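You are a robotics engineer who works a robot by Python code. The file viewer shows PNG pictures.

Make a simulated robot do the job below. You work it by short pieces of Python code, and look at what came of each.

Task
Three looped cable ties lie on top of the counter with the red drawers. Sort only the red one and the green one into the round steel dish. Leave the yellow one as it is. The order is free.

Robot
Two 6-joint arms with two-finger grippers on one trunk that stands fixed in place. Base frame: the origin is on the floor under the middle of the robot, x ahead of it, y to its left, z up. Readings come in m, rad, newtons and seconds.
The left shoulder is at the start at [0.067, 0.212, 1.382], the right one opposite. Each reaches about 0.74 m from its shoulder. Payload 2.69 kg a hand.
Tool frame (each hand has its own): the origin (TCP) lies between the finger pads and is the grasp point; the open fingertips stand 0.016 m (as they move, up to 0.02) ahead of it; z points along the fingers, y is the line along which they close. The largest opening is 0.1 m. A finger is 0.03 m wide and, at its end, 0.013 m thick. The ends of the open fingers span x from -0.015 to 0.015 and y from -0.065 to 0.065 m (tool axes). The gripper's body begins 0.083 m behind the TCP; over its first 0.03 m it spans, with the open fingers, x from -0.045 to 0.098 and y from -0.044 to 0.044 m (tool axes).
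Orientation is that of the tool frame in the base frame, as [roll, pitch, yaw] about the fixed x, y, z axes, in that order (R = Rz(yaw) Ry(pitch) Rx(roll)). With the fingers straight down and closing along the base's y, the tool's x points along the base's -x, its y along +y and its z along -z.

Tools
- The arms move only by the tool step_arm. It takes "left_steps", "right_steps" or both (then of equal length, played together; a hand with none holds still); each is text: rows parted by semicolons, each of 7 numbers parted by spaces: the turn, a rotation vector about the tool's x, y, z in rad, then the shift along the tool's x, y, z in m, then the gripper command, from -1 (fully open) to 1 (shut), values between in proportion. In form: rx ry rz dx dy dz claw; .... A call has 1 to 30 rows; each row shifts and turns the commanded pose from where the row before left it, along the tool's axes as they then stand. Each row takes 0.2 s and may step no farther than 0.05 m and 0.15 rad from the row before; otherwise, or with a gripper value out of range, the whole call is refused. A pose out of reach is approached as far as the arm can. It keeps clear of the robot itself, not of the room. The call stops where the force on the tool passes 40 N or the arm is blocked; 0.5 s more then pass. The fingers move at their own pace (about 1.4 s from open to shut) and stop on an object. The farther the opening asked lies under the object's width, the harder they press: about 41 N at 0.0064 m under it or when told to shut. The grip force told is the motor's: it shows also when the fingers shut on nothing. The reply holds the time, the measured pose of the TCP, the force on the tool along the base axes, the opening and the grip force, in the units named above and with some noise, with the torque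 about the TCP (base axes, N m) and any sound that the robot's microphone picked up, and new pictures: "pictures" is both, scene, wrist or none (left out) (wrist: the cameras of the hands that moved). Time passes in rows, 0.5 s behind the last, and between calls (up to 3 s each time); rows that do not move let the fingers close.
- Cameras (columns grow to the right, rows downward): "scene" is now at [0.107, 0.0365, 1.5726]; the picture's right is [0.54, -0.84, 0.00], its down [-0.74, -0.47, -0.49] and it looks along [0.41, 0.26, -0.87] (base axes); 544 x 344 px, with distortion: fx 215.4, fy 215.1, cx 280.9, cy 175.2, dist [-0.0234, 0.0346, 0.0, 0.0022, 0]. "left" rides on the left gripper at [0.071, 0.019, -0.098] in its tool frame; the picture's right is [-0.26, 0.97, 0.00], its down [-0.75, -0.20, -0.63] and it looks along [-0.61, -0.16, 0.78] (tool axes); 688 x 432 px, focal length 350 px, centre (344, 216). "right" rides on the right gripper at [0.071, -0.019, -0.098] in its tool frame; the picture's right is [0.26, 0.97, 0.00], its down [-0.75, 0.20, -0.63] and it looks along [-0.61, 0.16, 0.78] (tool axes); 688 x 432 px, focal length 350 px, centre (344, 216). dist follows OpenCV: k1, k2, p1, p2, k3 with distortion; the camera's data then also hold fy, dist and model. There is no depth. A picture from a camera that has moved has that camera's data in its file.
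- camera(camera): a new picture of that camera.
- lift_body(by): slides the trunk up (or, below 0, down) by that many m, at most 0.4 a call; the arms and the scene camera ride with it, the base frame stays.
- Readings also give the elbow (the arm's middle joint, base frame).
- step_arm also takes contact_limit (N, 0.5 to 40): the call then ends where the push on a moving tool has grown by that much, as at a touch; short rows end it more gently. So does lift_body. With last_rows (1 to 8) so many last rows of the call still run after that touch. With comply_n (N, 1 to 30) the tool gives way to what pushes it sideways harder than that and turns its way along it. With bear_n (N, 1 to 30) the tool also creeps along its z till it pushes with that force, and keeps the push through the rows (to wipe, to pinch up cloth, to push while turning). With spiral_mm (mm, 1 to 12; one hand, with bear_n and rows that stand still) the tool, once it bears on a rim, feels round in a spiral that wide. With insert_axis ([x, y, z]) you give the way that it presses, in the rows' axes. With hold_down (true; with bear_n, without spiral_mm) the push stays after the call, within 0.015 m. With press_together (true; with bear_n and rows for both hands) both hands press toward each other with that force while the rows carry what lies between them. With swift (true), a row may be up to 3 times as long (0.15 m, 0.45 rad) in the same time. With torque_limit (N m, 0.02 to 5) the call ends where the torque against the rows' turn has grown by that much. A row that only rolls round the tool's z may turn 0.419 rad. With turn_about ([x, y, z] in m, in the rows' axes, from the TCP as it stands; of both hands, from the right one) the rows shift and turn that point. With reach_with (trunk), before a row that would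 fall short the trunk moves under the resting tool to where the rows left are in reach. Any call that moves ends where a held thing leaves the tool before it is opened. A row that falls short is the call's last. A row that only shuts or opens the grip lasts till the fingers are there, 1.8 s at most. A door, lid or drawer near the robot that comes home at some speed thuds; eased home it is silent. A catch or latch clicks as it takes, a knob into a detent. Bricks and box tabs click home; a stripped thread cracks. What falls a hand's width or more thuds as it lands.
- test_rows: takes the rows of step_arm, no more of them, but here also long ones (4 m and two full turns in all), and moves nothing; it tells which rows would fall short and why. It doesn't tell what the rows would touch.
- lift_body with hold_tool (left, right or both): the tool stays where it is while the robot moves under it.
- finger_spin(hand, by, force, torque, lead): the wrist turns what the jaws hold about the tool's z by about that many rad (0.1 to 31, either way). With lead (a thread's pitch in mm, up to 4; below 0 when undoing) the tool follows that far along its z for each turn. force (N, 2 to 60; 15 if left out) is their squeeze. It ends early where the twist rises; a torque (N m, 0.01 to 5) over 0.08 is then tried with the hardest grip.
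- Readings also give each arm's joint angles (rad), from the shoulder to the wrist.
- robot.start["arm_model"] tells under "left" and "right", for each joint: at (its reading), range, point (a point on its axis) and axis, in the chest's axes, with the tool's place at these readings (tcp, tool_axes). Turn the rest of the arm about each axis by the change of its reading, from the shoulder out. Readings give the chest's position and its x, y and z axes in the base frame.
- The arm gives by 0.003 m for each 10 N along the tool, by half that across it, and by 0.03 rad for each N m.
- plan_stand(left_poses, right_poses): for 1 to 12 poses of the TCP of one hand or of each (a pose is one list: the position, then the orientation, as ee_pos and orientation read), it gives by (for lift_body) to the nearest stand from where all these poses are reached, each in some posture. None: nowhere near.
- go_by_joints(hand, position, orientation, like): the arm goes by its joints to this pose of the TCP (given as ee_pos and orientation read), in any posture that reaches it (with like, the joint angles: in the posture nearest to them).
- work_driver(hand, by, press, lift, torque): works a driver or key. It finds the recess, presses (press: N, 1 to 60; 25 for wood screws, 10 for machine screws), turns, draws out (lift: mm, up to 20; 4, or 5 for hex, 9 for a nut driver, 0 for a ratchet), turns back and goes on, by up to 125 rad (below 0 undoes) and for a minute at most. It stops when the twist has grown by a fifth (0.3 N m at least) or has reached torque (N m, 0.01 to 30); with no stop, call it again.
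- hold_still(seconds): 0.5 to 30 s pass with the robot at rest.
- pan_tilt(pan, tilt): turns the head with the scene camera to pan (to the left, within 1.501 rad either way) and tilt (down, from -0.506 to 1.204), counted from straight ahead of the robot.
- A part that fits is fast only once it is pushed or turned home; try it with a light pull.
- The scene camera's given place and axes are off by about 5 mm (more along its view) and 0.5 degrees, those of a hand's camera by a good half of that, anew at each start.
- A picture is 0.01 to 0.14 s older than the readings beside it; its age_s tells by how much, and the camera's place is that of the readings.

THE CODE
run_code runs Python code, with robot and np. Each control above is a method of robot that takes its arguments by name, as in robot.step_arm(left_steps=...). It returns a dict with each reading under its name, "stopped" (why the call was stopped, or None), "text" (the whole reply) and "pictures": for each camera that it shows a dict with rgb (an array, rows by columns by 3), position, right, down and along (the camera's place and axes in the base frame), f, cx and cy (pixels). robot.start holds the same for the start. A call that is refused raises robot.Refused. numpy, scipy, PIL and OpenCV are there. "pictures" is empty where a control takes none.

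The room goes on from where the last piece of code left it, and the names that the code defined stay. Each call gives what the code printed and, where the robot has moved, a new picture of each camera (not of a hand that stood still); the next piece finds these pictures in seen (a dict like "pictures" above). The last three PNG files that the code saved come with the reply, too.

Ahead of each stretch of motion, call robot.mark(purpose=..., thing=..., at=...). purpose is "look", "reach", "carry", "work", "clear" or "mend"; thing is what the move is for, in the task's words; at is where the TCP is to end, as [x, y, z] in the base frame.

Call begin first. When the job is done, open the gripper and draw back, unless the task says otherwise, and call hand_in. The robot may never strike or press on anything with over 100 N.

Request:
begin()

```text
The code runs in /workdir/runs/start0.
t: 0.0
left_ee_pos: [0.2223, 0.3085, 1.1642]
left_orientation: [-3.142, 0.0, 3.14]
left_wrist_force: [-0.5, 0.4, 0.1]
left_ft_torque: [0.04, 0.0, -0.02]
left_grip_width: 0.1
left_grasp_force: 0.1
left_joint angles: [-0.145, 1.688, 0.0, 2.428, -1.599, 1.389, -2.316]
left_elbow: [0.0875, 0.4985, 1.4133]
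right_ee_pos: [0.5624, -0.2128, 1.095]
right_orientation: [-3.14, -0.001, 3.14]
right_wrist_force: [0.6, 1.1, 0.6]
right_ft_torque: [0.0, 0.03, -0.01]
right_grip_width: 0.0998
right_grasp_force: 0.0
right_joint angles: [0.922, 0.113, 0.0, 1.101, 0.201, -1.979, 0.23]
right_elbow: [0.3278, -0.2031, 1.2321]
trunk travel left (down, up): [-0.94, 0.0]
chest position: [0.0004, 0.0002, 1.3827]
chest axes: [[1.0, 0.0, -0.0001], [0.0, 1.0, -0.0001], [0.0001, 0.0001, 1.0]]
head pan, tilt: [0.569, 1.061]
at 0 s; pictures: scene, right, left
```

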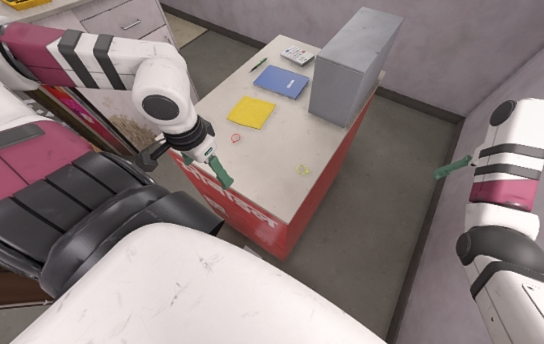

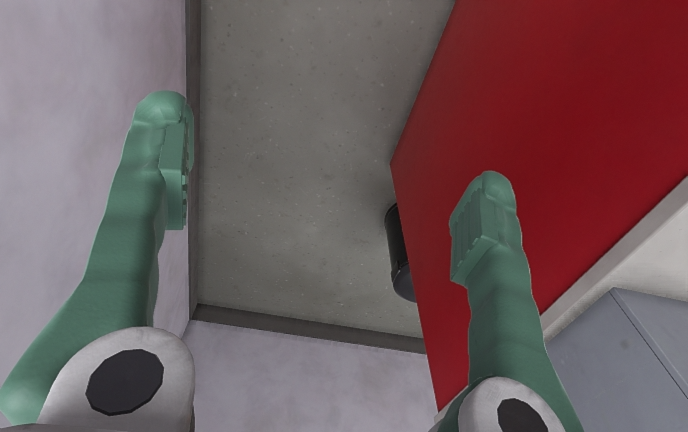

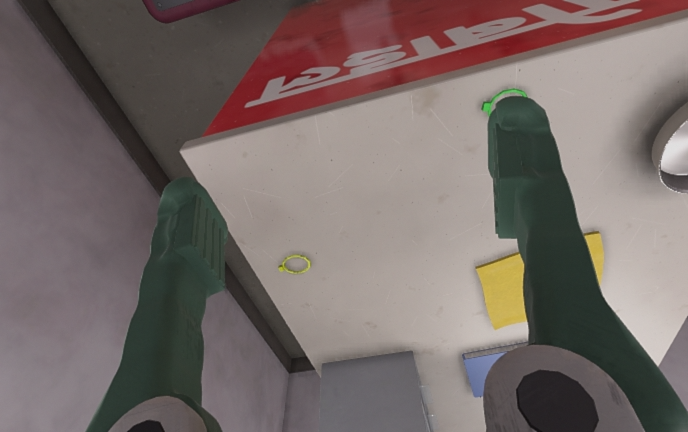

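```python
from PIL import Image
import cv2
s=robot.start
print(s.keys())
for k,p in s['pictures'].items():
    print(k,{a:(b if a!='rgb' else b.shape) for a,b in p.items()})
print(s['arm_model'])
def save(p,name,box=None,sc=3):
    im=Image.fromarray(np.asarray(p['rgb']).astype(np.uint8))
    if box: im=im.crop(box)
    im=im.resize((int(im.width*sc),int(im.height*sc)),Image.BICUBIC); im.save(name)
save(s['pictures']['scene'],'a.png',(130,0,410,270),4)
save(s['pictures']['left'],'b.png',None,2)
```

```text
dict_keys(['stopped', 'text', 't', 'left_ee_pos', 'left_orientation', 'left_wrist_force', 'left_ft_torque', 'left_grip_width', 'left_grasp_force', 'left_joint angles', 'left_elbow', 'right_ee_pos', 'right_orientation', 'right_wrist_force', 'right_ft_torque', 'right_grip_width', 'right_grasp_force', 'right_joint angles', 'right_elbow', 'trunk travel left (down, up)', 'chest position', 'chest axes', 'head pan, tilt', 'pictures', 'arm_model'])
scene {'position': array([0.107 , 0.0365, 1.5726]), 'right': array([ 0.5393, -0.8421,  0.    ]), 'down': array([-0.7352, -0.4708, -0.4876]), 'along': array([ 0.4106,  0.2629, -0.8731]), 'f': 215.4, 'cx': 280.9, 'cy': 175.2, 'fy': 215.1, 'dist': array([-0.0234,  0.0346,  0.    ,  0.0022,  0.    ]), 'model': 'radial', 'age_s': 0.047, 'rgb': (344, 544, 3)}
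right {'position': array([ 0.4902, -0.2302,  1.1921]), 'right': array([-2.584e-01,  9.660e-01, -2.000e-04]), 'down': array([0.751, 0.201, 0.629]), 'along': array([ 0.6077,  0.1624, -0.7773]), 'f': 350.5, 'cx': 344.0, 'cy': 216.0, 'age_s': 0.042, 'rgb': (432, 688, 3)}
left {'position': array([0.1519, 0.3283, 1.2624]), 'right': array([2.585e-01, 9.660e-01, 8.000e-04]), 'down': array([ 0.75  , -0.2013,  0.6301]), 'along': array([ 0.6089, -0.1623, -0.7765]), 'f': 350.5, 'cx': 344.0, 'cy': 216.0, 'age_s': 0.04, 'rgb': (432, 688, 3)}
{'left': {'at': [-0.14504, 1.68773, 0.0, 2.42845, -1.59837, 1.38998, -2.3164], 'range': [[-1.15192, 2.96706], [-0.40143, 2.56563], [0.0, 0.0], [0.03491, 2.51327], [-2.86234, 2.86234], [-2.00713, 2.00713], [-3.00197, 3.00197]], 'point': [[0.0698, 0.1479, 0.0001], [0.0671, 0.212, 0.0003], [0.0648, 0.2977, 0.0105], [0.0867, 0.4987, 0.0306], [0.1571, 0.4631, 0.0163], [0.2221, 0.3088, -0.0125], [0.2221, 0.3088, -0.0675]], 'axis': [[0.0, -0.9553, -0.2956], [0.9895, 0.0427, -0.138], [0.0, 0.0, 0.0], [-0.142, 0.1138, -0.9833], [-0.6672, 0.7228, 0.18], [0.7348, 0.6783, 0.0003], [-0.0002, -0.0003, 1.0]], 'slides': [False, False, False, False, False, False, False], 'tcp': [0.2221, 0.3089, -0.2175], 'tool_axes': [[-1.0, 0.0002, -0.0002], [0.0002, 1.0, 0.0003], [0.0002, 0.0003, -1.0]]}, 'right': {'at': [0.92066, 0.1138, 0.0, 1.102, 0.20071, -1.97938, 0.23056], 'range': [[-1.15192, 2.96706], [-0.40143, 2.56563], [0.0, 0.0], [0.03491, 2.51327], [-2.86234, 2.86234], [-2.00713, 2.00713], [-3.00197, 3.00197]], 'point': [[0.0698, -0.1482, 0.0001], [0.0849, -0.2102, 0.0072], [0.1524, -0.2101, -0.0465], [0.3266, -0.2034, -0.151], [0.4056, -0.1904, -0.1459], [0.5616, -0.2121, -0.0823], [0.5616, -0.2122, -0.1373]], 'axis': [[0.0, -0.9554, 0.2954], [-0.6051, -0.2352, -0.7606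], [0.0, 0.0, 0.0], [0.1474, -0.972, 0.1832], [0.8933, 0.2103, 0.3972], [0.2291, -0.9734, 0.0003], [-0.0001, -0.0003, -1.0]], 'slides': [False, False, False, False, False, False, False], 'tcp': [0.5616, -0.2122, -0.2873], 'tool_axes': [[-1.0, -0.0006, 0.0001], [-0.0006, 1.0, -0.0003], [-0.0001, -0.0003, -1.0]]}}
at 0 s; pictures: a.png, b.png
```

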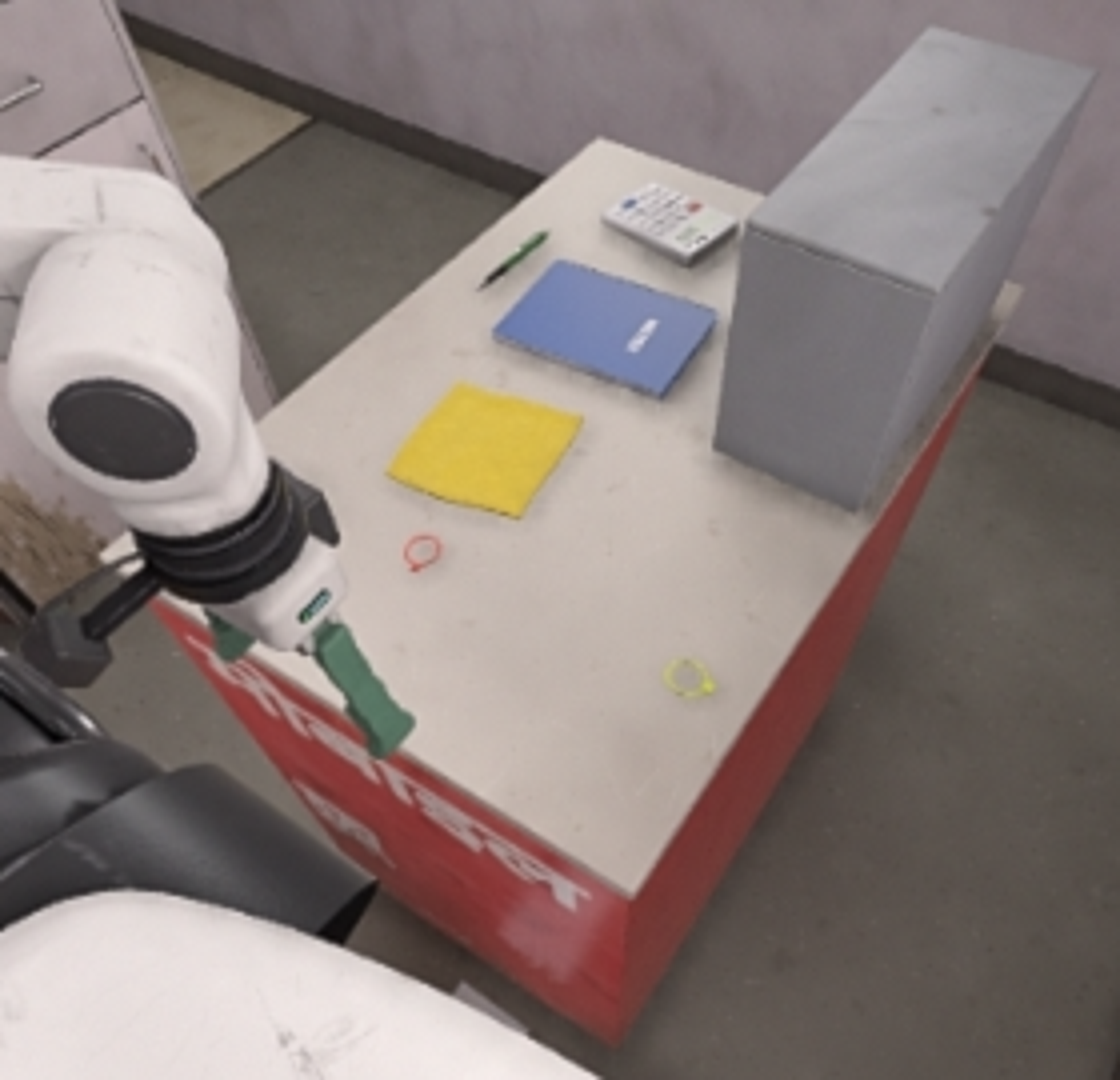

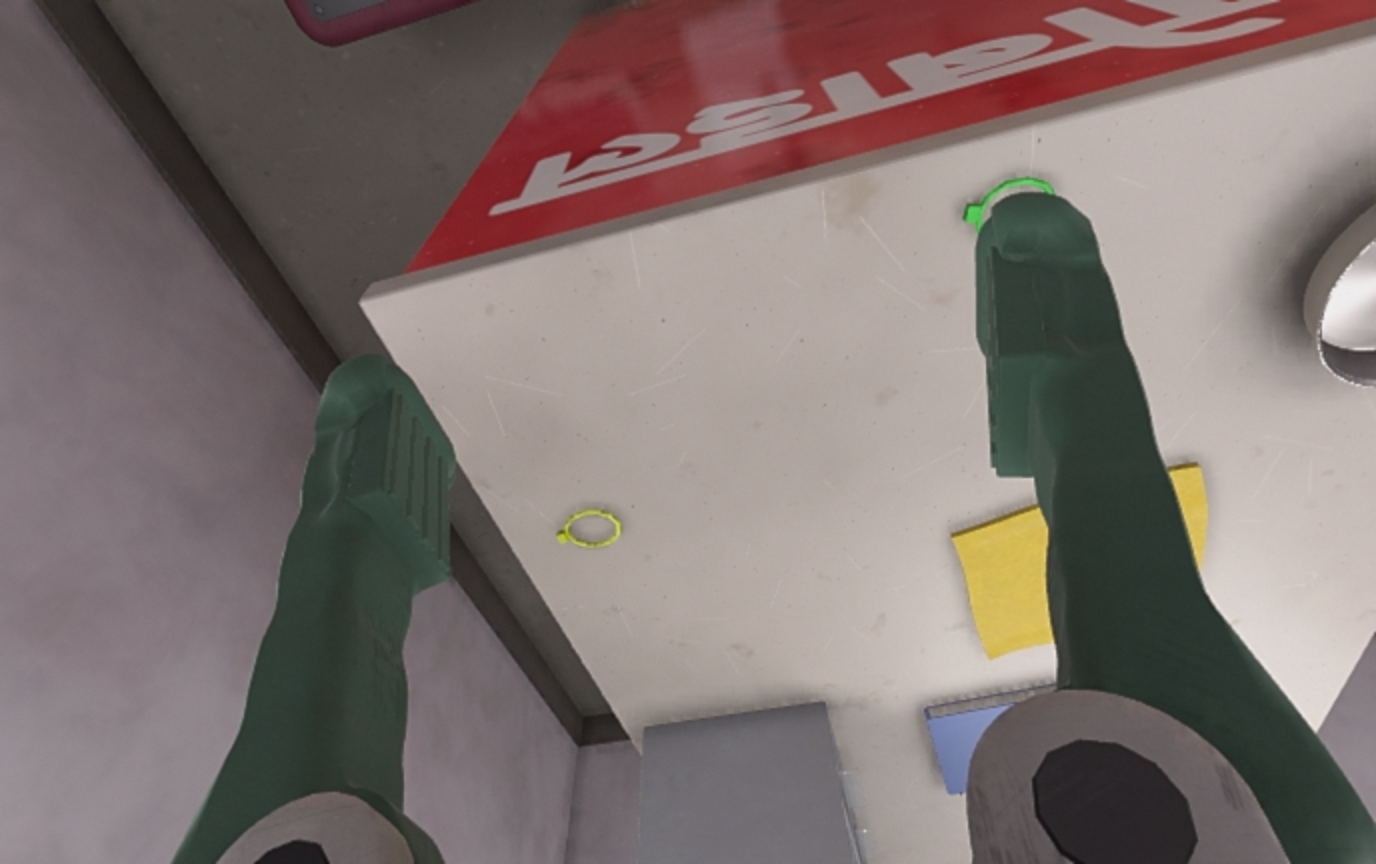

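```python
from scipy.spatial.transform import Rotation as Ro
def ray(p,u,v):
    fy=p.get('fy',p['f'])
    if 'dist' in p:
        K=np.array([[p['f'],0,p['cx']],[0,fy,p['cy']],[0,0,1]])
        x,y=cv2.undistortPoints(np.array([[[u,v]]],float),K,np.array(p['dist']))[0,0]
    else: x,y=(u-p['cx'])/p['f'],(v-p['cy'])/fy
    d=x*p['right']+y*p['down']+p['along']
    return np.array(p['position']),d/np.linalg.norm(d)
def tri(*rs):
    A=np.zeros((3,3));b=np.zeros(3)
    for o,d in rs:
        M=np.eye(3)-np.outer(d,d);A+=M;b+=M@o
    x=np.linalg.solve(A,b)
    return x,[round(float(np.linalg.norm(np.cross(x-o,d))),4) for o,d in rs]
def onz(p,u,v,z):
    o,d=ray(p,u,v);return o+d*(z-o[2])/d[2]
def proj(p,X):
    d=np.array(X)-p['position'];x=d@p['right']/(d@p['along']);y=d@p['down']/(d@p['along'])
    if 'dist' in p:
        k1,k2,p1,p2,k3=p['dist'];r=x*x+y*y;f=1+k1*r+k2*r*r
        x,y=x*f+2*p1*x*y+p2*(r+2*x*x),y*f+p1*(r+2*y*y)+2*p2*x*y
    return np.array([p['cx']+p['f']*x,p['cy']+p.get('fy',p['f'])*y])
np.set_printoptions(precision=4,suppress=True)
S0=s['pictures']['scene'];L0=s['pictures']['left']
def sa(u,v):return (130+u/4-.5,v/4-.5)
def lb(u,v):return (u/2-.5,v/2-.5)
for n,a,b in [('yellow',(687,678),(592,528)),('corner',(634,890),(361,301)),('cloth',(521,517),(952,535)),('cloth2',(583,417),(990,659)),('cloth3',(387,474),(1198,464)),('box',(714,449),(826,703)),('box2',(859,512),(645,729))]:
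    print(n,tri(ray(S0,*sa(*a)),ray(L0,*lb(*b))))
```

```text
yellow (array([0.4595, 0.1804, 0.9464]), [0.0007, 0.0007])
corner (array([0.278 , 0.1217, 0.9415]), [0.0018, 0.0018])
cloth (array([0.5346, 0.4076, 0.9393]), [0.0017, 0.0017])
cloth2 (array([0.6715, 0.4275, 0.95  ]), [0.0034, 0.0034])
cloth3 (array([0.5095, 0.5552, 0.9379]), [0.0026, 0.0026])
box (array([0.7106, 0.2954, 0.9444]), [0.0042, 0.0042])
box2 (array([0.7107, 0.1367, 0.9459]), [0.0031, 0.0031])
at 0 s; pictures: none, as the robot has not moved
```

```python
Z=0.943
print('red',onz(S0,*sa(423,551),Z+.002),'head',onz(S0,*sa(414,569),Z+.002))
for q in [(405,555),(441,548),(426,535),(420,567)]: print(onz(S0,*sa(*q),Z+.002))
print('green')
for q in [(972,214),(1020,181),(1053,192),(985,200)]: print(onz(L0,*lb(*q),Z+.002))
print('yellow')
for q in [(567,527),(620,528),(593,511),(593,546),(562,537)]: print(onz(L0,*lb(*q),Z+.002))
print('dish')
for q in [(1305,300),(1376,205),(1376,385),(1320,340)]: print(onz(L0,*lb(*q),Z+.0),onz(L0,*lb(*q),Z+.04))
print('edge',onz(L0,*lb(361,301),Z),onz(L0,*lb(1376,40),Z),onz(S0,*sa(105,552),Z),onz(S0,*sa(600,138),Z))
save(L0,'b.png',(440,40,688,260),4)
save(S0,'a.png',(130,90,260,200),8)
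```

```text
red [0.4468 0.4554 0.945 ] head [0.4258 0.4492 0.945 ]
[0.4341 0.4666 0.945 ]
[0.4586 0.4435 0.945 ]
[0.4633 0.4651 0.945 ]
[0.4306 0.446  0.945 ]
green
[0.3081 0.4231 0.945 ]
[0.2979 0.4442 0.945 ]
[0.3071 0.4589 0.945 ]
[0.3029 0.4289 0.945 ]
yellow
[0.4566 0.1644 0.945 ]
[0.4665 0.1976 0.945 ]
[0.447  0.1859 0.945 ]
[0.4784 0.1745 0.945 ]
[0.4647 0.1577 0.945 ]
dish
[0.3994 0.5868 0.943 ] [0.3684 0.5545 0.983 ]
[0.3533 0.6051 0.943 ] [0.3281 0.5704 0.983 ]
[0.4682 0.6396 0.943 ] [0.4286 0.6006 0.983 ]
[0.4277 0.6011 0.943 ] [0.3932 0.5669 0.983 ]
edge [0.2756 0.1227 0.943 ] [0.2769 0.5821 0.943 ] [0.2866 0.7077 0.943 ] [1.1235 0.6975 0.943 ]
at 0 s; pictures: b.png, a.png
```

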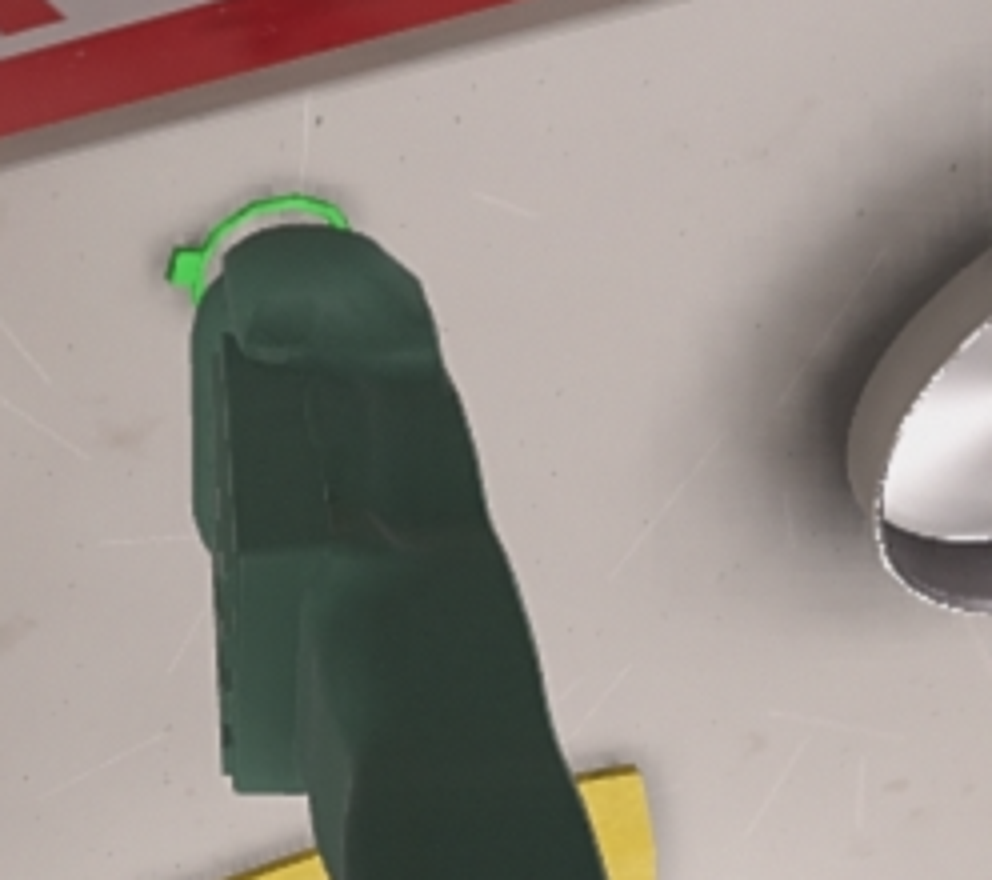

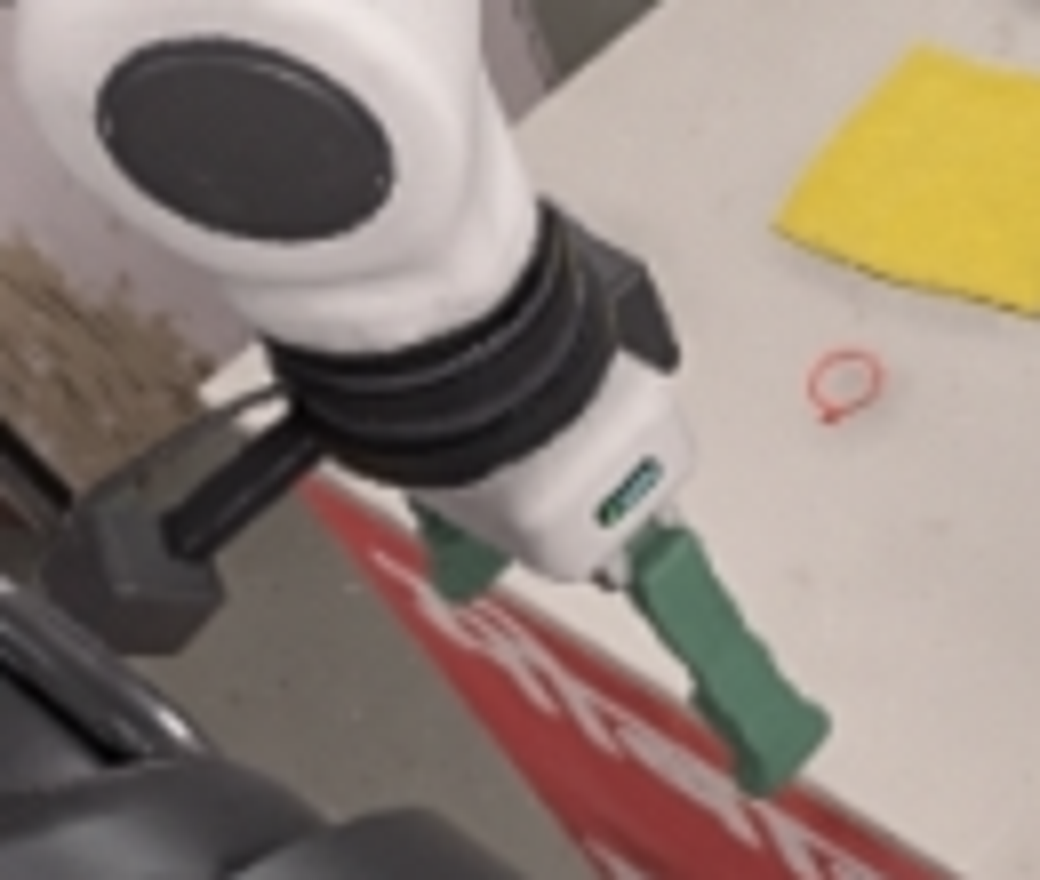

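```python
R0=np.diag([-1.,1,-1])
def Rt(yaw,lean=0,leandir=0):
    # yaw deg about z; fingers lean toward the horizontal direction leandir
    a=np.radians(leandir);ax=np.array([np.sin(a),-np.cos(a),0])
    return Ro.from_rotvec(ax*np.radians(lean)).as_matrix()@Ro.from_euler('z',yaw,degrees=True).as_matrix()@R0
def pose(p,R):return list(map(float,p))+list(map(float,Ro.from_matrix(R).as_euler('xyz')))
print(Rt(0,15,50)[:,2])
G=[0.314,0.443,0.96];Rd=[0.447,0.455,0.96];D=[0.385,0.62,0.985]
for nm,ps in [('g',[pose(G,Rt(50))]),('r',[pose(Rd,Rt(25))]),('d',[pose(D,Rt(45))]),('dlean',[pose(D,Rt(45,15,52))]),('all',[pose(G,Rt(50)),pose(Rd,Rt(25)),pose(D,Rt(45)),pose(np.add(D,[0,0,.06]),Rt(45))])]:
    print(nm,robot.plan_stand(left_poses=ps)['text'])
```

```text
[ 0.1664  0.1983 -0.9659]
g by: 0.0
r by: -0.2
d by: None
dlean by: -0.2
all by: None
at 0 s; pictures: scene
```

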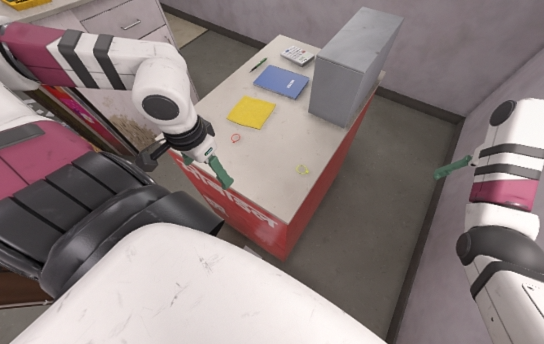

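```python
from scipy.optimize import least_squares
AM=s['arm_model']['left']
def fk(q,chz):
    R=np.eye(3);t=np.zeros(3)
    for i in range(7):
        ax=np.array(AM['axis'][i]);
        if not ax.any():continue
        Ri=Ro.from_rotvec(ax/np.linalg.norm(ax)*(q[i]-AM['at'][i])).as_matrix();p=np.array(AM['point'][i])
        t=t+R@(p-Ri@p);R=R@Ri
    return R@np.array(AM['tcp'])+t+[0,0,chz],R@np.array(AM['tool_axes']).T
idx=[0,1,3,4,5,6];rg=np.array(AM['range'])[idx]
def ik(p,R,chz,q0):
    def f(x):
        q=np.zeros(7);q[idx]=x;P,Q=fk(q,chz)
        return np.r_[P-p,0.2*Ro.from_matrix(Q@R.T).as_rotvec()]
    r=least_squares(f,np.clip(np.array(q0)[idx],rg[:,0]+1e-3,rg[:,1]-1e-3),bounds=(rg[:,0],rg[:,1]))
    q=np.zeros(7);q[idx]=r.x;return q,round(float(np.linalg.norm(r.fun)),4)
for dz in [0,-.05,-.1,-.15,-.2]:
    print('dz',dz);q=AM['at']
    for nm,p,R in [('gup',np.add(G,[0,0,.07]),Rt(50)),('g',G,Rt(50)),('r',Rd,Rt(25)),('rup',np.add(Rd,[0,0,.07]),Rt(25)),('dup',np.add(D,[0,0,.05]),Rt(45,15,52)),('d',D,Rt(45,15,52)),('d20',D,Rt(45,20,52))]:
        q1,e=ik(np.array(p),R,1.3827+dz,q);print('  ',nm,q1.round(2),e)
        if e<1e-3:q=q1
```

```text
dz 0
   gup [-0.08  1.14  0.    1.6  -2.    1.5  -2.27] 0.0
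   g [-0.07  0.95  0.    1.43 -2.18  1.43 -2.4 ] 0.0
   r [ 0.43  0.77  0.    0.89 -2.44  1.45 -3.  ] 0.0125
   rup [ 0.46  0.88  0.    1.01 -2.34  1.64 -3.  ] 0.0
   dup [ 0.23  1.15  0.    0.82 -2.11  1.21 -2.95] 0.0
   d [ 0.26  1.04  0.    0.68 -2.18  1.09 -3.  ] 0.0042
   d20 [ 0.19  1.05  0.    0.78 -2.19  1.02 -2.94] 0.0
dz -0.05
   gup [-0.09  1.3   0.    1.67 -1.84  1.52 -2.2 ] 0.0
   g [-0.08  1.09  0.    1.56 -2.05  1.49 -2.31] 0.0
   r [ 0.45  0.85  0.    0.98 -2.37  1.59 -3.  ] 0.0027
   rup [ 0.49  0.96  0.    1.11 -2.27  1.76 -2.94] 0.0
   dup [ 0.21  1.25  0.    0.93 -2.03  1.31 -2.89] 0.0
   d [ 0.23  1.15  0.    0.82 -2.11  1.21 -2.95] 0.0
   d20 [ 0.14  1.16  0.    0.94 -2.12  1.13 -2.85] 0.0
dz -0.1
   gup [-0.1   1.49  0.    1.72 -1.67  1.49 -2.15] 0.0
   g [-0.08  1.24  0.    1.65 -1.91  1.51 -2.22] 0.0
   r [ 0.48  0.93  0.    1.07 -2.3   1.71 -2.96] 0.0
   rup [ 0.55  1.03  0.    1.16 -2.21  1.87 -2.9 ] 0.0
   dup [ 0.22  1.36  0.    0.99 -1.96  1.39 -2.86] 0.0
   d [ 0.21  1.25  0.    0.93 -2.03  1.31 -2.89] 0.0
   d20 [ 0.12  1.28  0.    1.05 -2.04  1.22 -2.79] 0.0
dz -0.15
   gup [-0.18  1.74  0.    1.73 -1.43  1.38 -2.16] 0.0
   g [-0.09  1.41  0.    1.7  -1.74  1.51 -2.17] 0.0
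   r [ 0.52  1.    0.    1.14 -2.24  1.83 -2.92] 0.0
   rup [ 0.63  1.09  0.    1.18 -2.17  1.98 -2.88] 0.0
   dup [ 0.26  1.45  0.    1.01 -1.9   1.48 -2.85] 0.0
   d [ 0.22  1.36  0.    0.99 -1.96  1.39 -2.86] 0.0
   d20 [ 0.12  1.4   0.    1.1  -1.94  1.29 -2.76] 0.0
dz -0.2
   gup [-0.14  1.87  0.    1.69 -1.28  1.43 -2.2 ] 0.008
   g [-0.13  1.62  0.    1.73 -1.54  1.44 -2.15] 0.0
   r [ 0.59  1.07  0.    1.18 -2.19  1.93 -2.89] 0.0
   rup [ 0.67  1.18  0.    1.21 -2.08  2.01 -2.85] 0.0124
   dup [ 0.35  1.52  0.    0.99 -1.89  1.59 -2.87] 0.0
   d [ 0.26  1.45  0.    1.01 -1.9   1.48 -2.85] 0.0
   d20 [ 0.14  1.5   0.    1.12 -1.86  1.36 -2.75] 0.0
at 0 s; pictures: none, as the robot has not moved
```

```python
from scipy.spatial.transform import Slerp
from scipy.interpolate import PchipInterpolator
last=s
def cur(r=None):
    r=r or last
    return np.array(r['left_ee_pos']),Ro.from_euler('xyz',r['left_orientation']).as_matrix()
def claw(w):return 1-20*w
def rows_from(P,Rs,C):
    out=[]
    for i in range(1,len(P)):
        rv=Ro.from_matrix(Rs[i-1].T@Rs[i]).as_rotvec();d=Rs[i-1].T@(P[i]-P[i-1])
        assert np.linalg.norm(rv)<.15 and np.linalg.norm(d)<.05,(i,rv,d)
        out.append(' '.join('%.5f'%v for v in [*rv,*d,C[i]]))
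    return '; '.join(out)
def bez(ctrl,t):
    c=np.array(ctrl,float)
    while len(c)>1:c=c[:-1]*(1-t)+c[1:]*t
    return c[0]
def path(ctrl,R1,c0,c1,n,rspan=(0,1),cspan=(0,1)):
    p0,Ra=cur();u=np.linspace(0,1,n+1);t=u*u*(3-2*u)
    P=[bez([p0]+list(ctrl),x) for x in t]
    sl=Slerp([0,1],Ro.from_matrix([Ra,R1]));Rs=sl(np.clip((t-rspan[0])/(rspan[1]-rspan[0]),0,1)).as_matrix()
    C=c0+(c1-c0)*np.clip((u-cspan[0])/(cspan[1]-cspan[0]),0,1)
    return rows_from(P,Rs,C)
def show(r):
    print('stopped',r['stopped'],{k:r[k] for k in r if k.startswith('left') or k in('t','chest position')})
robot.mark(purpose='reach',thing='green cable tie',at=[0.314,0.443,1.015])
last=robot.lift_body(by=-0.1);show(last)
rows=path([[0.314,0.443,1.06],[0.314,0.443,1.015]],Rt(55),-1,claw(.055),11)
print(robot.test_rows(left_steps=rows)['text'])
```

```text
stopped None {'t': 1.8, 'left_ee_pos': [0.2221, 0.3096, 1.0642], 'left_orientation': [3.14, 0.0, 3.14], 'left_wrist_force': [0.0, 0.4, -0.4], 'left_ft_torque': [0.0, -0.02, 0.0], 'left_grip_width': 0.1, 'left_grasp_force': 0.1, 'left_joint angles': [-0.145, 1.691, 0.0, 2.429, -1.597, 1.388, -2.316], 'left_elbow': [0.0867, 0.5009, 1.312], 'chest position': [-0.0005, -0.0016, 1.2823]}
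left hand would fall short: row 2, 4 (row 2: the arm can't take that pose from this posture; short by 0.009 m and 0.035 rad; another posture of the arm reaches the last pose; with reach_with the robot looks for a place from which the rows are in reach)
at 2 s; pictures: scene, right, left
```

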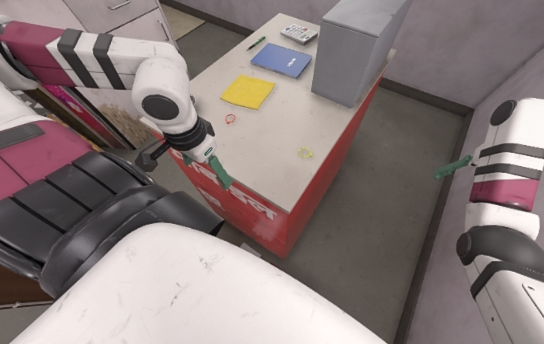

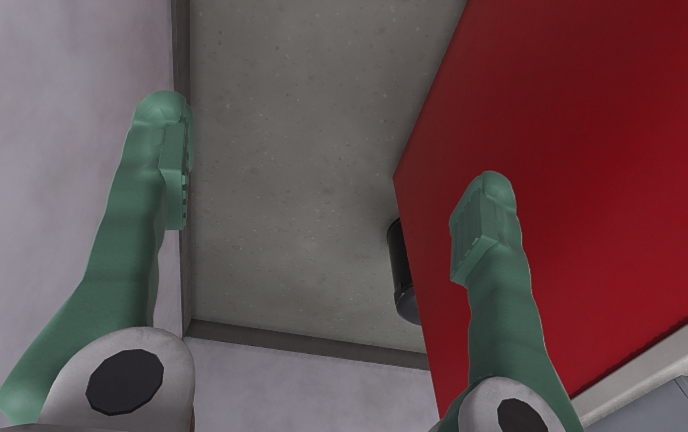

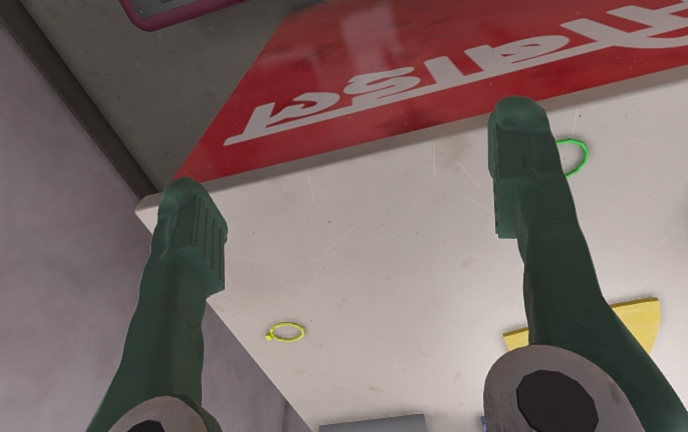

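```python
S1=seen['scene'];L1=seen['left']
print(tri(ray(L0,*lb(592,528)),ray(L1,287,331)), tri(ray(L0,*lb(361,301)),ray(L1,136,210.5)))
def chk(ctrl,R1,n,rspan=(0,1)):
    p0,Ra=cur();q=last['left_joint angles'];u=np.linspace(0,1,n+1);t=u*u*(3-2*u)
    sl=Slerp([0,1],Ro.from_matrix([Ra,R1]))
    for x in t:
        q,e=ik(bez([p0]+list(ctrl),x),sl(np.clip((x-rspan[0])/(rspan[1]-rspan[0]),0,1)).as_matrix(),last['chest position'][2],q);print(q.round(2),e)
chk([[0.314,0.443,1.06],[0.314,0.443,1.015]],Rt(55),11)
for ctrl in ([[0.314,0.443,1.015]],[[0.29,0.37,1.03],[0.314,0.443,1.015]]):
    print();chk(ctrl,Rt(55),11)
    rows=path(ctrl,Rt(55),-1,claw(.055),11)
    print(robot.test_rows(left_steps=rows)['text'])
```

```text
(array([0.4617, 0.1803, 0.9452]), [0.0004, 0.0004]) (array([0.2764, 0.1211, 0.9405]), [0.0001, 0.0001])
[-0.15  1.69  0.    2.43 -1.6   1.39 -2.32] 0.0
[-0.21  1.78  0.    2.39 -1.58  1.28 -2.34] 0.0
[-0.31  1.91  0.    2.31 -1.52  1.12 -2.38] 0.002
[-0.34  1.9   0.    2.19 -1.49  1.13 -2.41] 0.0041
[-0.36  1.89  0.    2.07 -1.45  1.12 -2.44] 0.0032
[-0.32  1.8   0.    1.96 -1.46  1.2  -2.42] 0.0
[-0.2   1.64  0.    1.86 -1.55  1.36 -2.36] 0.0
[-0.15  1.56  0.    1.79 -1.61  1.44 -2.29] 0.0
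[-0.11  1.5   0.    1.74 -1.66  1.48 -2.22] 0.0
[-0.1   1.46  0.    1.72 -1.69  1.49 -2.15] 0.0
[-0.09  1.44  0.    1.71 -1.71  1.5  -2.1 ] 0.0
[-0.09  1.43  0.    1.71 -1.72  1.5  -2.07] 0.0

[-0.15  1.69  0.    2.43 -1.6   1.39 -2.32] 0.0
[-0.17  1.71  0.    2.41 -1.6   1.35 -2.32] 0.0
[-0.23  1.78  0.    2.36 -1.58  1.27 -2.31] 0.0
[-0.31  1.84  0.    2.3  -1.56  1.17 -2.3 ] 0.0
[-0.33  1.83  0.    2.21 -1.55  1.16 -2.27] 0.0
[-0.3   1.74  0.    2.12 -1.57  1.23 -2.24] 0.0
[-0.26  1.65  0.    2.03 -1.6   1.31 -2.2 ] 0.0
[-0.21  1.58  0.    1.93 -1.63  1.38 -2.16] 0.0
[-0.17  1.52  0.    1.85 -1.66  1.43 -2.13] 0.0
[-0.13  1.47  0.    1.77 -1.69  1.47 -2.1 ] 0.0
[-0.1   1.44  0.    1.72 -1.71  1.49 -2.08] 0.0
[-0.09  1.43  0.    1.71 -1.72  1.5  -2.07] 0.0
every row is in reach

[-0.15  1.69  0.    2.43 -1.6   1.39 -2.32] 0.0
[-0.15  1.68  0.    2.41 -1.6   1.39 -2.32] 0.0
[-0.16  1.66  0.    2.36 -1.61  1.4  -2.31] 0.0
[-0.16  1.62  0.    2.29 -1.63  1.42 -2.29] 0.0
[-0.16  1.58  0.    2.2  -1.65  1.44 -2.27] 0.0
[-0.15  1.54  0.    2.1  -1.67  1.47 -2.24] 0.0
[-0.13  1.5   0.    2.01 -1.68  1.48 -2.2 ] 0.0
[-0.12  1.48  0.    1.91 -1.7   1.49 -2.16] 0.0
[-0.11  1.46  0.    1.83 -1.71  1.5  -2.13] 0.0
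[-0.1   1.44  0.    1.77 -1.72  1.5  -2.1 ] 0.0
[-0.1   1.43  0.    1.72 -1.72  1.5  -2.08] 0.0
[-0.09  1.43  0.    1.71 -1.72  1.5  -2.07] 0.0
every row is in reach
at 2 s; pictures: scene
```

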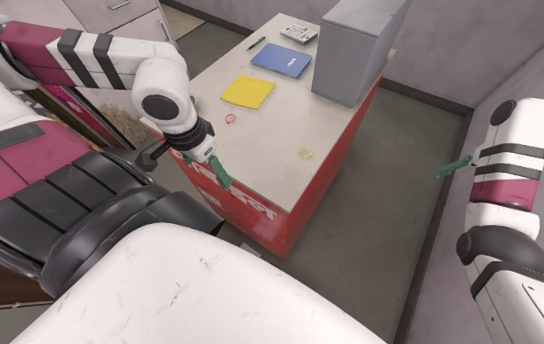

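```python
last=robot.step_arm(left_steps=rows);show(last)
```

```text
stopped None {'t': 4.4, 'left_ee_pos': [0.3136, 0.4428, 1.0145], 'left_orientation': [-3.141, -0.001, -2.18], 'left_wrist_force': [0.5, 0.0, -0.1], 'left_ft_torque': [0.02, 0.01, 0.0], 'left_grip_width': 0.0544, 'left_grasp_force': 0.0, 'left_joint angles': [-0.087, 1.424, 0.0, 1.712, -1.724, 1.508, -2.065], 'left_elbow': [0.0863, 0.5003, 1.2405], "left joints allow a turn about the tool's z of": [0.873, -5.061], 'chest position': [0.0006, 0.0005, 1.2828]}
at 4 s; pictures: scene, left
```

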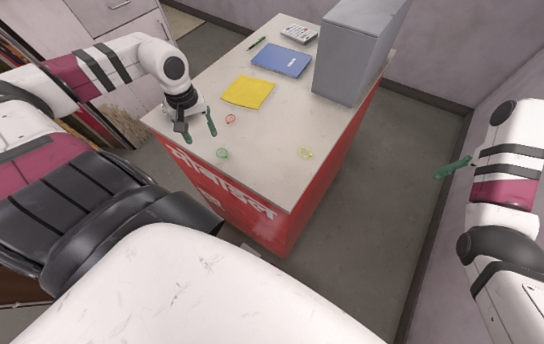

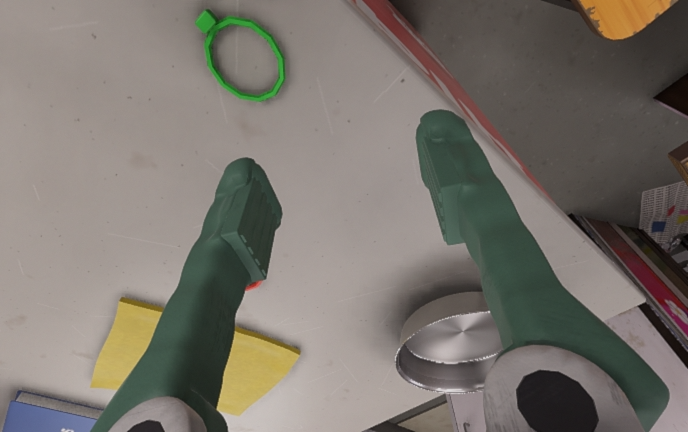

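```python
S2=seen['scene'];L2=seen['left']
print({a:b for a,b in L2.items() if a!='rgb'})
print(tri(ray(L0,*lb(972,214)),ray(L2,206,20)))
print(tri(ray(S2,222,153),ray(L2,245,58)))
def mask(p,col):
    a=np.asarray(p['rgb']).astype(int);r,g,b=a[...,0],a[...,1],a[...,2]
    if col=='g':return (g-r>55)&(g-b>55)
    return (r-g>70)&(r-b>70)
def fitring(p,col,z,near,rad=.035):
    vs,us=np.nonzero(mask(p,col));c=proj(p,[*near[:2],z]);k=np.hypot(us-c[0],vs-c[1])<150
    X=np.array([onz(p,u,v,z)[:2] for u,v in zip(us[k],vs[k])]);X=X[np.linalg.norm(X-near[:2],axis=1)<rad]
    r=least_squares(lambda x:np.linalg.norm(X-x[:2],axis=1)-x[2],[*X.mean(0),.016],loss='cauchy',f_scale=.001)
    d=np.linalg.norm(X-r.x[:2],axis=1);H=X[d>r.x[2]+.0035]
    h=H.mean(0)-r.x[:2] if len(H) else np.zeros(2)
    return r.x,len(X),np.degrees(np.arctan2(h[1],h[0])),np.percentile(d,[5,50,70,99])
for z in (.940,.943,.946):
    for p in (L0,L1,L2):print(z,fitring(p,'g',z,np.array([.314,.443])))
save(L2,'b.png',(370,260,560,420),5)
save(S2,'a.png',(130,70,260,180),8)
save(L2,'c.png',(170,0,320,120),6)
```

```text
{'position': array([0.2592, 0.3935, 1.1128]), 'right': array([-0.6462,  0.7633, -0.0019]), 'down': array([0.5927, 0.5033, 0.6287]), 'along': array([ 0.4808,  0.4051, -0.7776]), 'f': 350.5, 'cx': 344.0, 'cy': 216.0, 'age_s': 0.035}
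(array([0.2673, 0.3884, 1.0548]), [0.0123, 0.0123])
(array([0.3247, 0.3874, 0.9407]), [0.0012, 0.0012])
0.94 (array([0.3186, 0.4437, 0.0184]), 190, np.float64(-114.23826147081846), array([0.0163, 0.0185, 0.0192, 0.0233]))
0.94 (array([0.3167, 0.4478, 0.0161]), 235, np.float64(0.0), array([0.0147, 0.0161, 0.0166, 0.0178]))
code9:13: RuntimeWarning: Mean of empty slice.
  r=least_squares(lambda x:np.linalg.norm(X-x[:2],axis=1)-x[2],[*X.mean(0),.016],loss='cauchy',f_scale=.001)
numpy/_core/_methods.py:136: RuntimeWarning: invalid value encountered in divide
  ret = um.true_divide(
Traceback (most recent call last):
  File "code9", line 18, in <module>
    for p in (L0,L1,L2):print(z,fitring(p,'g',z,np.array([.314,.443])))
                                ~~~~~~~^^^^^^^^^^^^^^^^^^^^^^^^^^^^^^^
  File "code9", line 13, in fitring
    r=least_squares(lambda x:np.linalg.norm(X-x[:2],axis=1)-x[2],[*X.mean(0),.016],loss='cauchy',f_scale=.001)
ValueError: Initial guess is outside of provided bounds
at 4 s; pictures: none, as the robot has not moved
```

```python
r=robot.camera(camera='left');L3=r['pictures']['left'];print(r['text'][:300])
S3=robot.camera(camera='scene')['pictures']['scene']
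for z in (.940,.943,.946):
    for p in (L2,L3):print(z,fitring(p,'g',z,np.array([.325,.387])))
print(proj(L0,[.3247,.3874,.943]),proj(L1,[.3247,.3874,.943]),proj(L2,[.316,.445,.943]))
save(L3,'b.png',(370,260,560,420),5)
save(S3,'a.png',(130,70,330,180),6)
save(L3,'c.png',(170,0,320,120),6)
```

```text
taken
0.94 (array([0.3252, 0.3879, 0.017 ]), 1640, np.float64(-99.0054025928845), array([0.0152, 0.0171, 0.018 , 0.0244]))
0.94 (array([0.3252, 0.3879, 0.017 ]), 1646, np.float64(-98.89220664489098), array([0.0152, 0.0171, 0.018 , 0.0244]))
0.943 (array([0.3241, 0.388 , 0.0167]), 1640, np.float64(-99.06974820121611), array([0.0149, 0.0168, 0.0177, 0.024 ]))
0.943 (array([0.3241, 0.388 , 0.0167]), 1646, np.float64(-98.99190681160516), array([0.0149, 0.0168, 0.0177, 0.024 ]))
0.946 (array([0.3229, 0.3881, 0.0164]), 1640, np.float64(-99.00670228060407), array([0.0146, 0.0165, 0.0173, 0.0235]))
0.946 (array([0.3229, 0.3881, 0.0164]), 1646, np.float64(-98.90451542444684), array([0.0146, 0.0165, 0.0173, 0.0235]))
[447.5301 130.7813] [477.5961 189.3371] [349.6957 124.2598]
at 4 s; pictures: b.png, a.png, c.png
```

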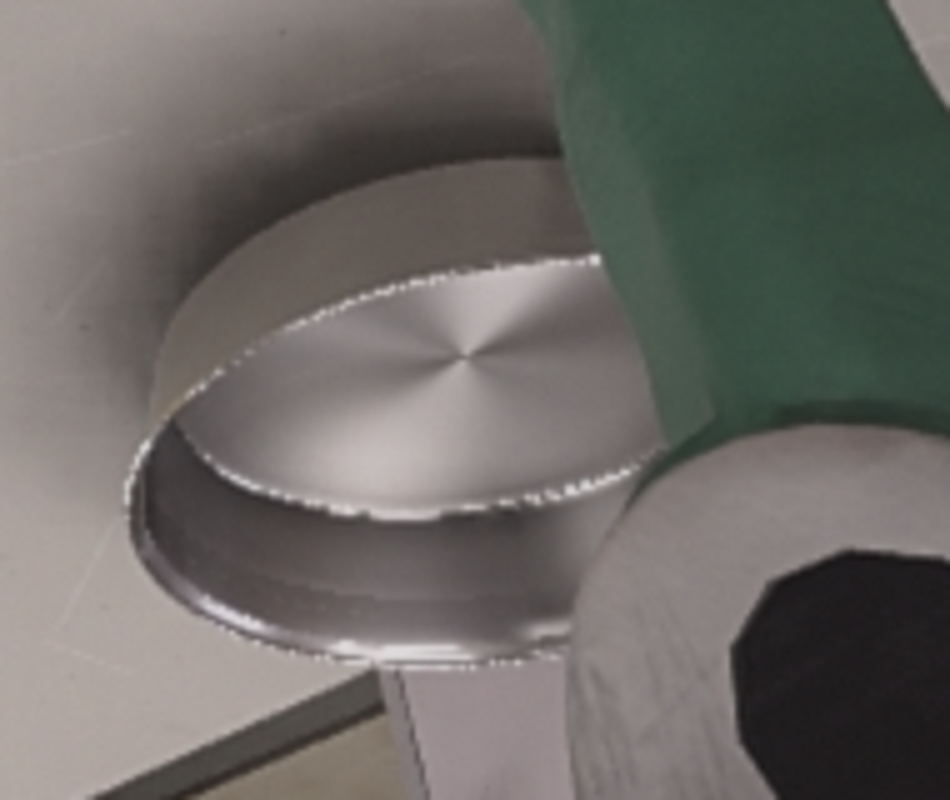

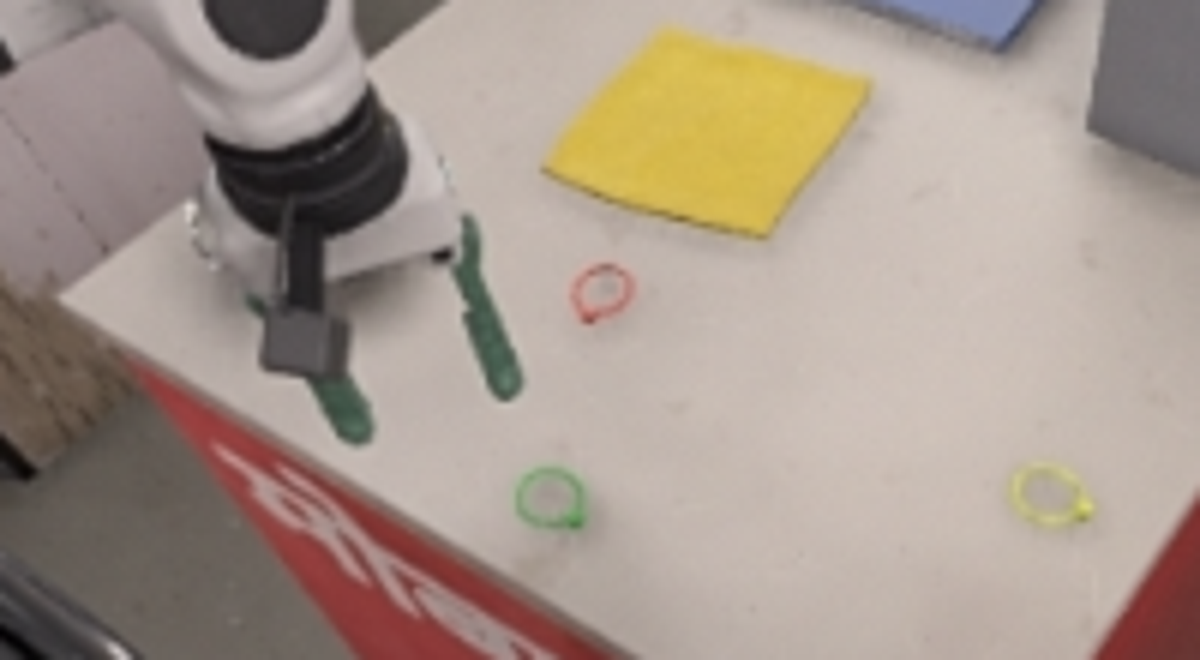

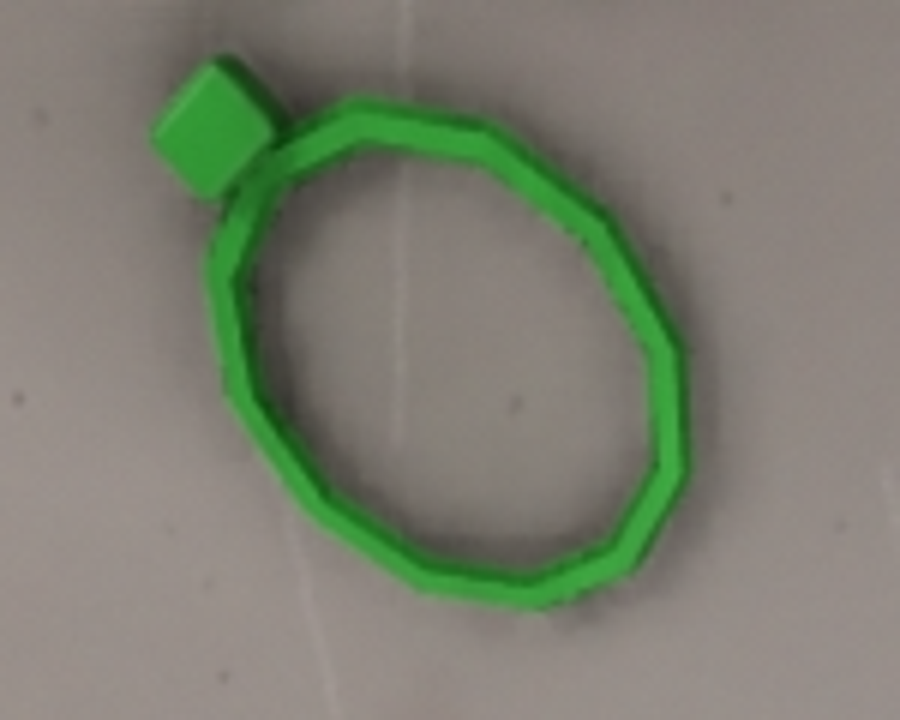

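```python
def rect(p,c,z,half=.035,n=700):
    g=np.linspace(half,-half,n);X,Y=np.meshgrid(g,g,indexing='ij')
    d=np.stack([X+c[0],Y+c[1],np.full_like(X,z)],-1)-p['position'];a=d@p['along']
    return cv2.remap(np.asarray(p['rgb']).astype(np.uint8),(p['cx']+p['f']*(d@p['right'])/a).astype(np.float32),(p['cy']+p['f']*(d@p['down'])/a).astype(np.float32),cv2.INTER_CUBIC)
Image.fromarray(rect(L3,[.3241,.388],.943)).save('c.png')
def db(u,v):return (370+u/5-.5,260+v/5-.5)
def dl(u,v):return (440+u/4-.5,40+v/4-.5)
print('centre',onz(L3,*db(466,356),.942))
rim=[(L3,db(*q)) for q in [(597,260),(450,275),(290,330),(190,395),(128,490),(160,575),(260,642),(400,667),(550,658)]]+[(L0,dl(*q)) for q in [(985,325),(915,405),(878,510),(900,585),(975,610)]]
r=least_squares(lambda x:[np.linalg.norm(onz(p,*q,x[3])[:2]-x[:2])-x[2] for p,q in rim],[.385,.62,.055,.97]);print(r.x,r.fun)
for q in [(365,115),(485,140),(595,225),(668,350),(672,470),(625,555),(535,590),(425,575),(320,505),(240,392),(222,265)]:
    X=onz(L3,170+q[0]/6-.5,q[1]/6-.5,.943)[:2]-[.3241,.388];print(round(np.degrees(np.arctan2(X[1],X[0]))),round(np.linalg.norm(X),4),end=' | ')
print();print('red',onz(S3,130+603/6-.5,70+290/6-.5,.943),'green',onz(S3,130+550/6-.5,70+497/6-.5,.943),'yellow',onz(S3,130+1047/6-.5,70+494/6-.5,.943))
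```

```text
centre [0.3952 0.6406 0.942 ]
[0.3869 0.6301 0.0582 0.9735] [-0.0008  0.0001  0.0003  0.0007  0.0014  0.0001  0.001   0.0007 -0.0005
  0.0002  0.0004 -0.0008 -0.0003 -0.0026]
-130 0.0176 | -159 0.0166 | 169 0.0162 | 135 0.017 | 106 0.0179 | 80 0.0183 | 54 0.0174 | 23 0.0164 | -10 0.0158 | -44 0.0164 | -75 0.0172 | 
red [0.4489 0.4566 0.943 ] green [0.3256 0.3898 0.943 ] yellow [0.4612 0.1811 0.943 ]
at 4 s; pictures: c.png
```

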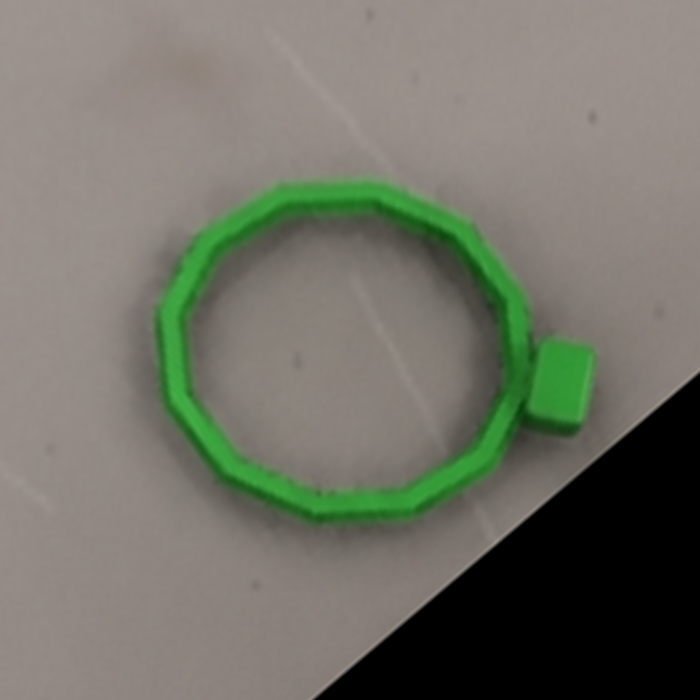

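```python
robot.mark(purpose='reach',thing='green cable tie',at=[0.3243,0.388,0.961])
rows=path([[0.3243,0.388,1.0],[0.3243,0.388,0.970]],Rt(65),claw(.055),claw(.047),7,cspan=(0,.1))
t=robot.test_rows(left_steps=rows)['text'];print(t)
if 'every row' in t:
    last=robot.step_arm(left_steps=rows);show(last)
```

```text
every row is in reach
stopped None {'t': 6.2, 'left_ee_pos': [0.3246, 0.3877, 0.9707], 'left_orientation': [3.139, 0.001, -2.005], 'left_wrist_force': [0.3, -1.4, 0.0], 'left_ft_torque': [0.0, 0.0, 0.0], 'left_grip_width': 0.0464, 'left_grasp_force': 0.0, 'left_joint angles': [0.026, 1.117, 0.0, 1.81, -2.009, 1.703, -1.782], 'left_elbow': [0.1056, 0.471, 1.1586], "left joints allow a turn about the tool's z of": [1.222, -4.712], 'chest position': [0.0007, 0.0004, 1.2828]}
at 6 s; pictures: scene, left
```

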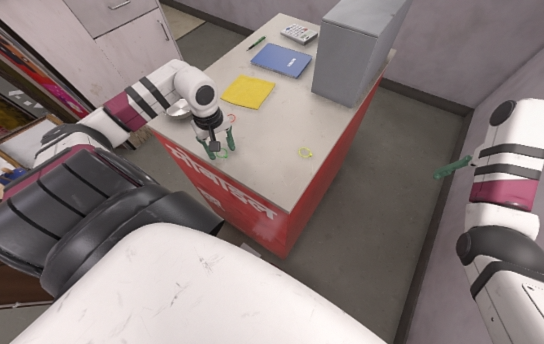

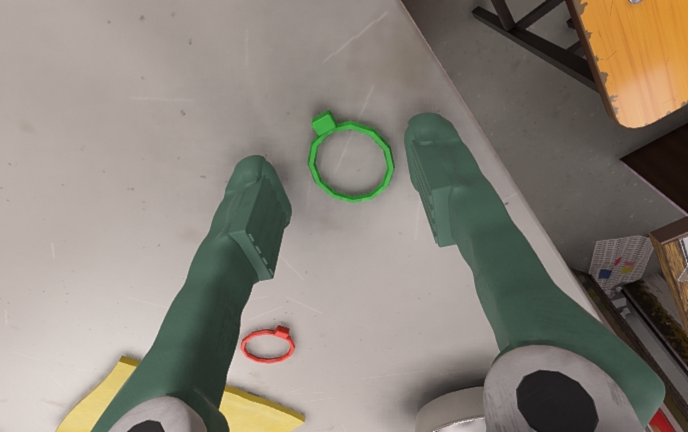

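```python
L4=seen['left'];S4=seen['scene']
for z in (.940,.943,.946):
    print(z,fitring(L4,'g',z,np.array([.325,.387])),fitring(L4,'r',z,np.array([.447,.455])))
p,R=cur()
for q in [(0,-.0232,.018),(0,.0232,.018),(0.012,-.0232,.018),(0.012,.0232,.018),(-0.012,-.0232,.018),(-0.012,.0232,.018)]:print(q,proj(L4,p+R@q))
save(L4,'b.png',(200,80,500,300),4)
```

```text
0.94 (array([0.3249, 0.3919, 0.0172]), 1735, np.float64(-99.82174980153782), array([0.0154, 0.0174, 0.0184, 0.0244])) (array([0.4574, 0.4658, 0.0173]), 624, np.float64(-160.05894079459907), array([0.015 , 0.0175, 0.0186, 0.0254]))
0.943 (array([0.3238, 0.3905, 0.0168]), 1735, np.float64(-99.86733000205737), array([0.0151, 0.017 , 0.0179, 0.0239])) (array([0.4533, 0.4628, 0.017 ]), 651, np.float64(-163.1037336589452), array([0.0147, 0.0172, 0.0184, 0.025 ]))
0.946 (array([0.3227, 0.3891, 0.0164]), 1735, np.float64(-99.80309818446695), array([0.0147, 0.0166, 0.0175, 0.0233])) (array([0.4492, 0.4597, 0.0166]), 651, np.float64(-163.25452261667417), array([0.0143, 0.0168, 0.018 , 0.0244]))
(0, -0.0232, 0.018) [288.3343 186.3168]
(0, 0.0232, 0.018) [403.8783 159.8817]
(0.012, -0.0232, 0.018) [277.072  160.8559]
(0.012, 0.0232, 0.018) [398.6742 131.3496]
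(-0.012, -0.0232, 0.018) [298.4808 209.2552]
(-0.012, 0.0232, 0.018) [408.5391 185.4348]
at 6 s; pictures: b.png
```

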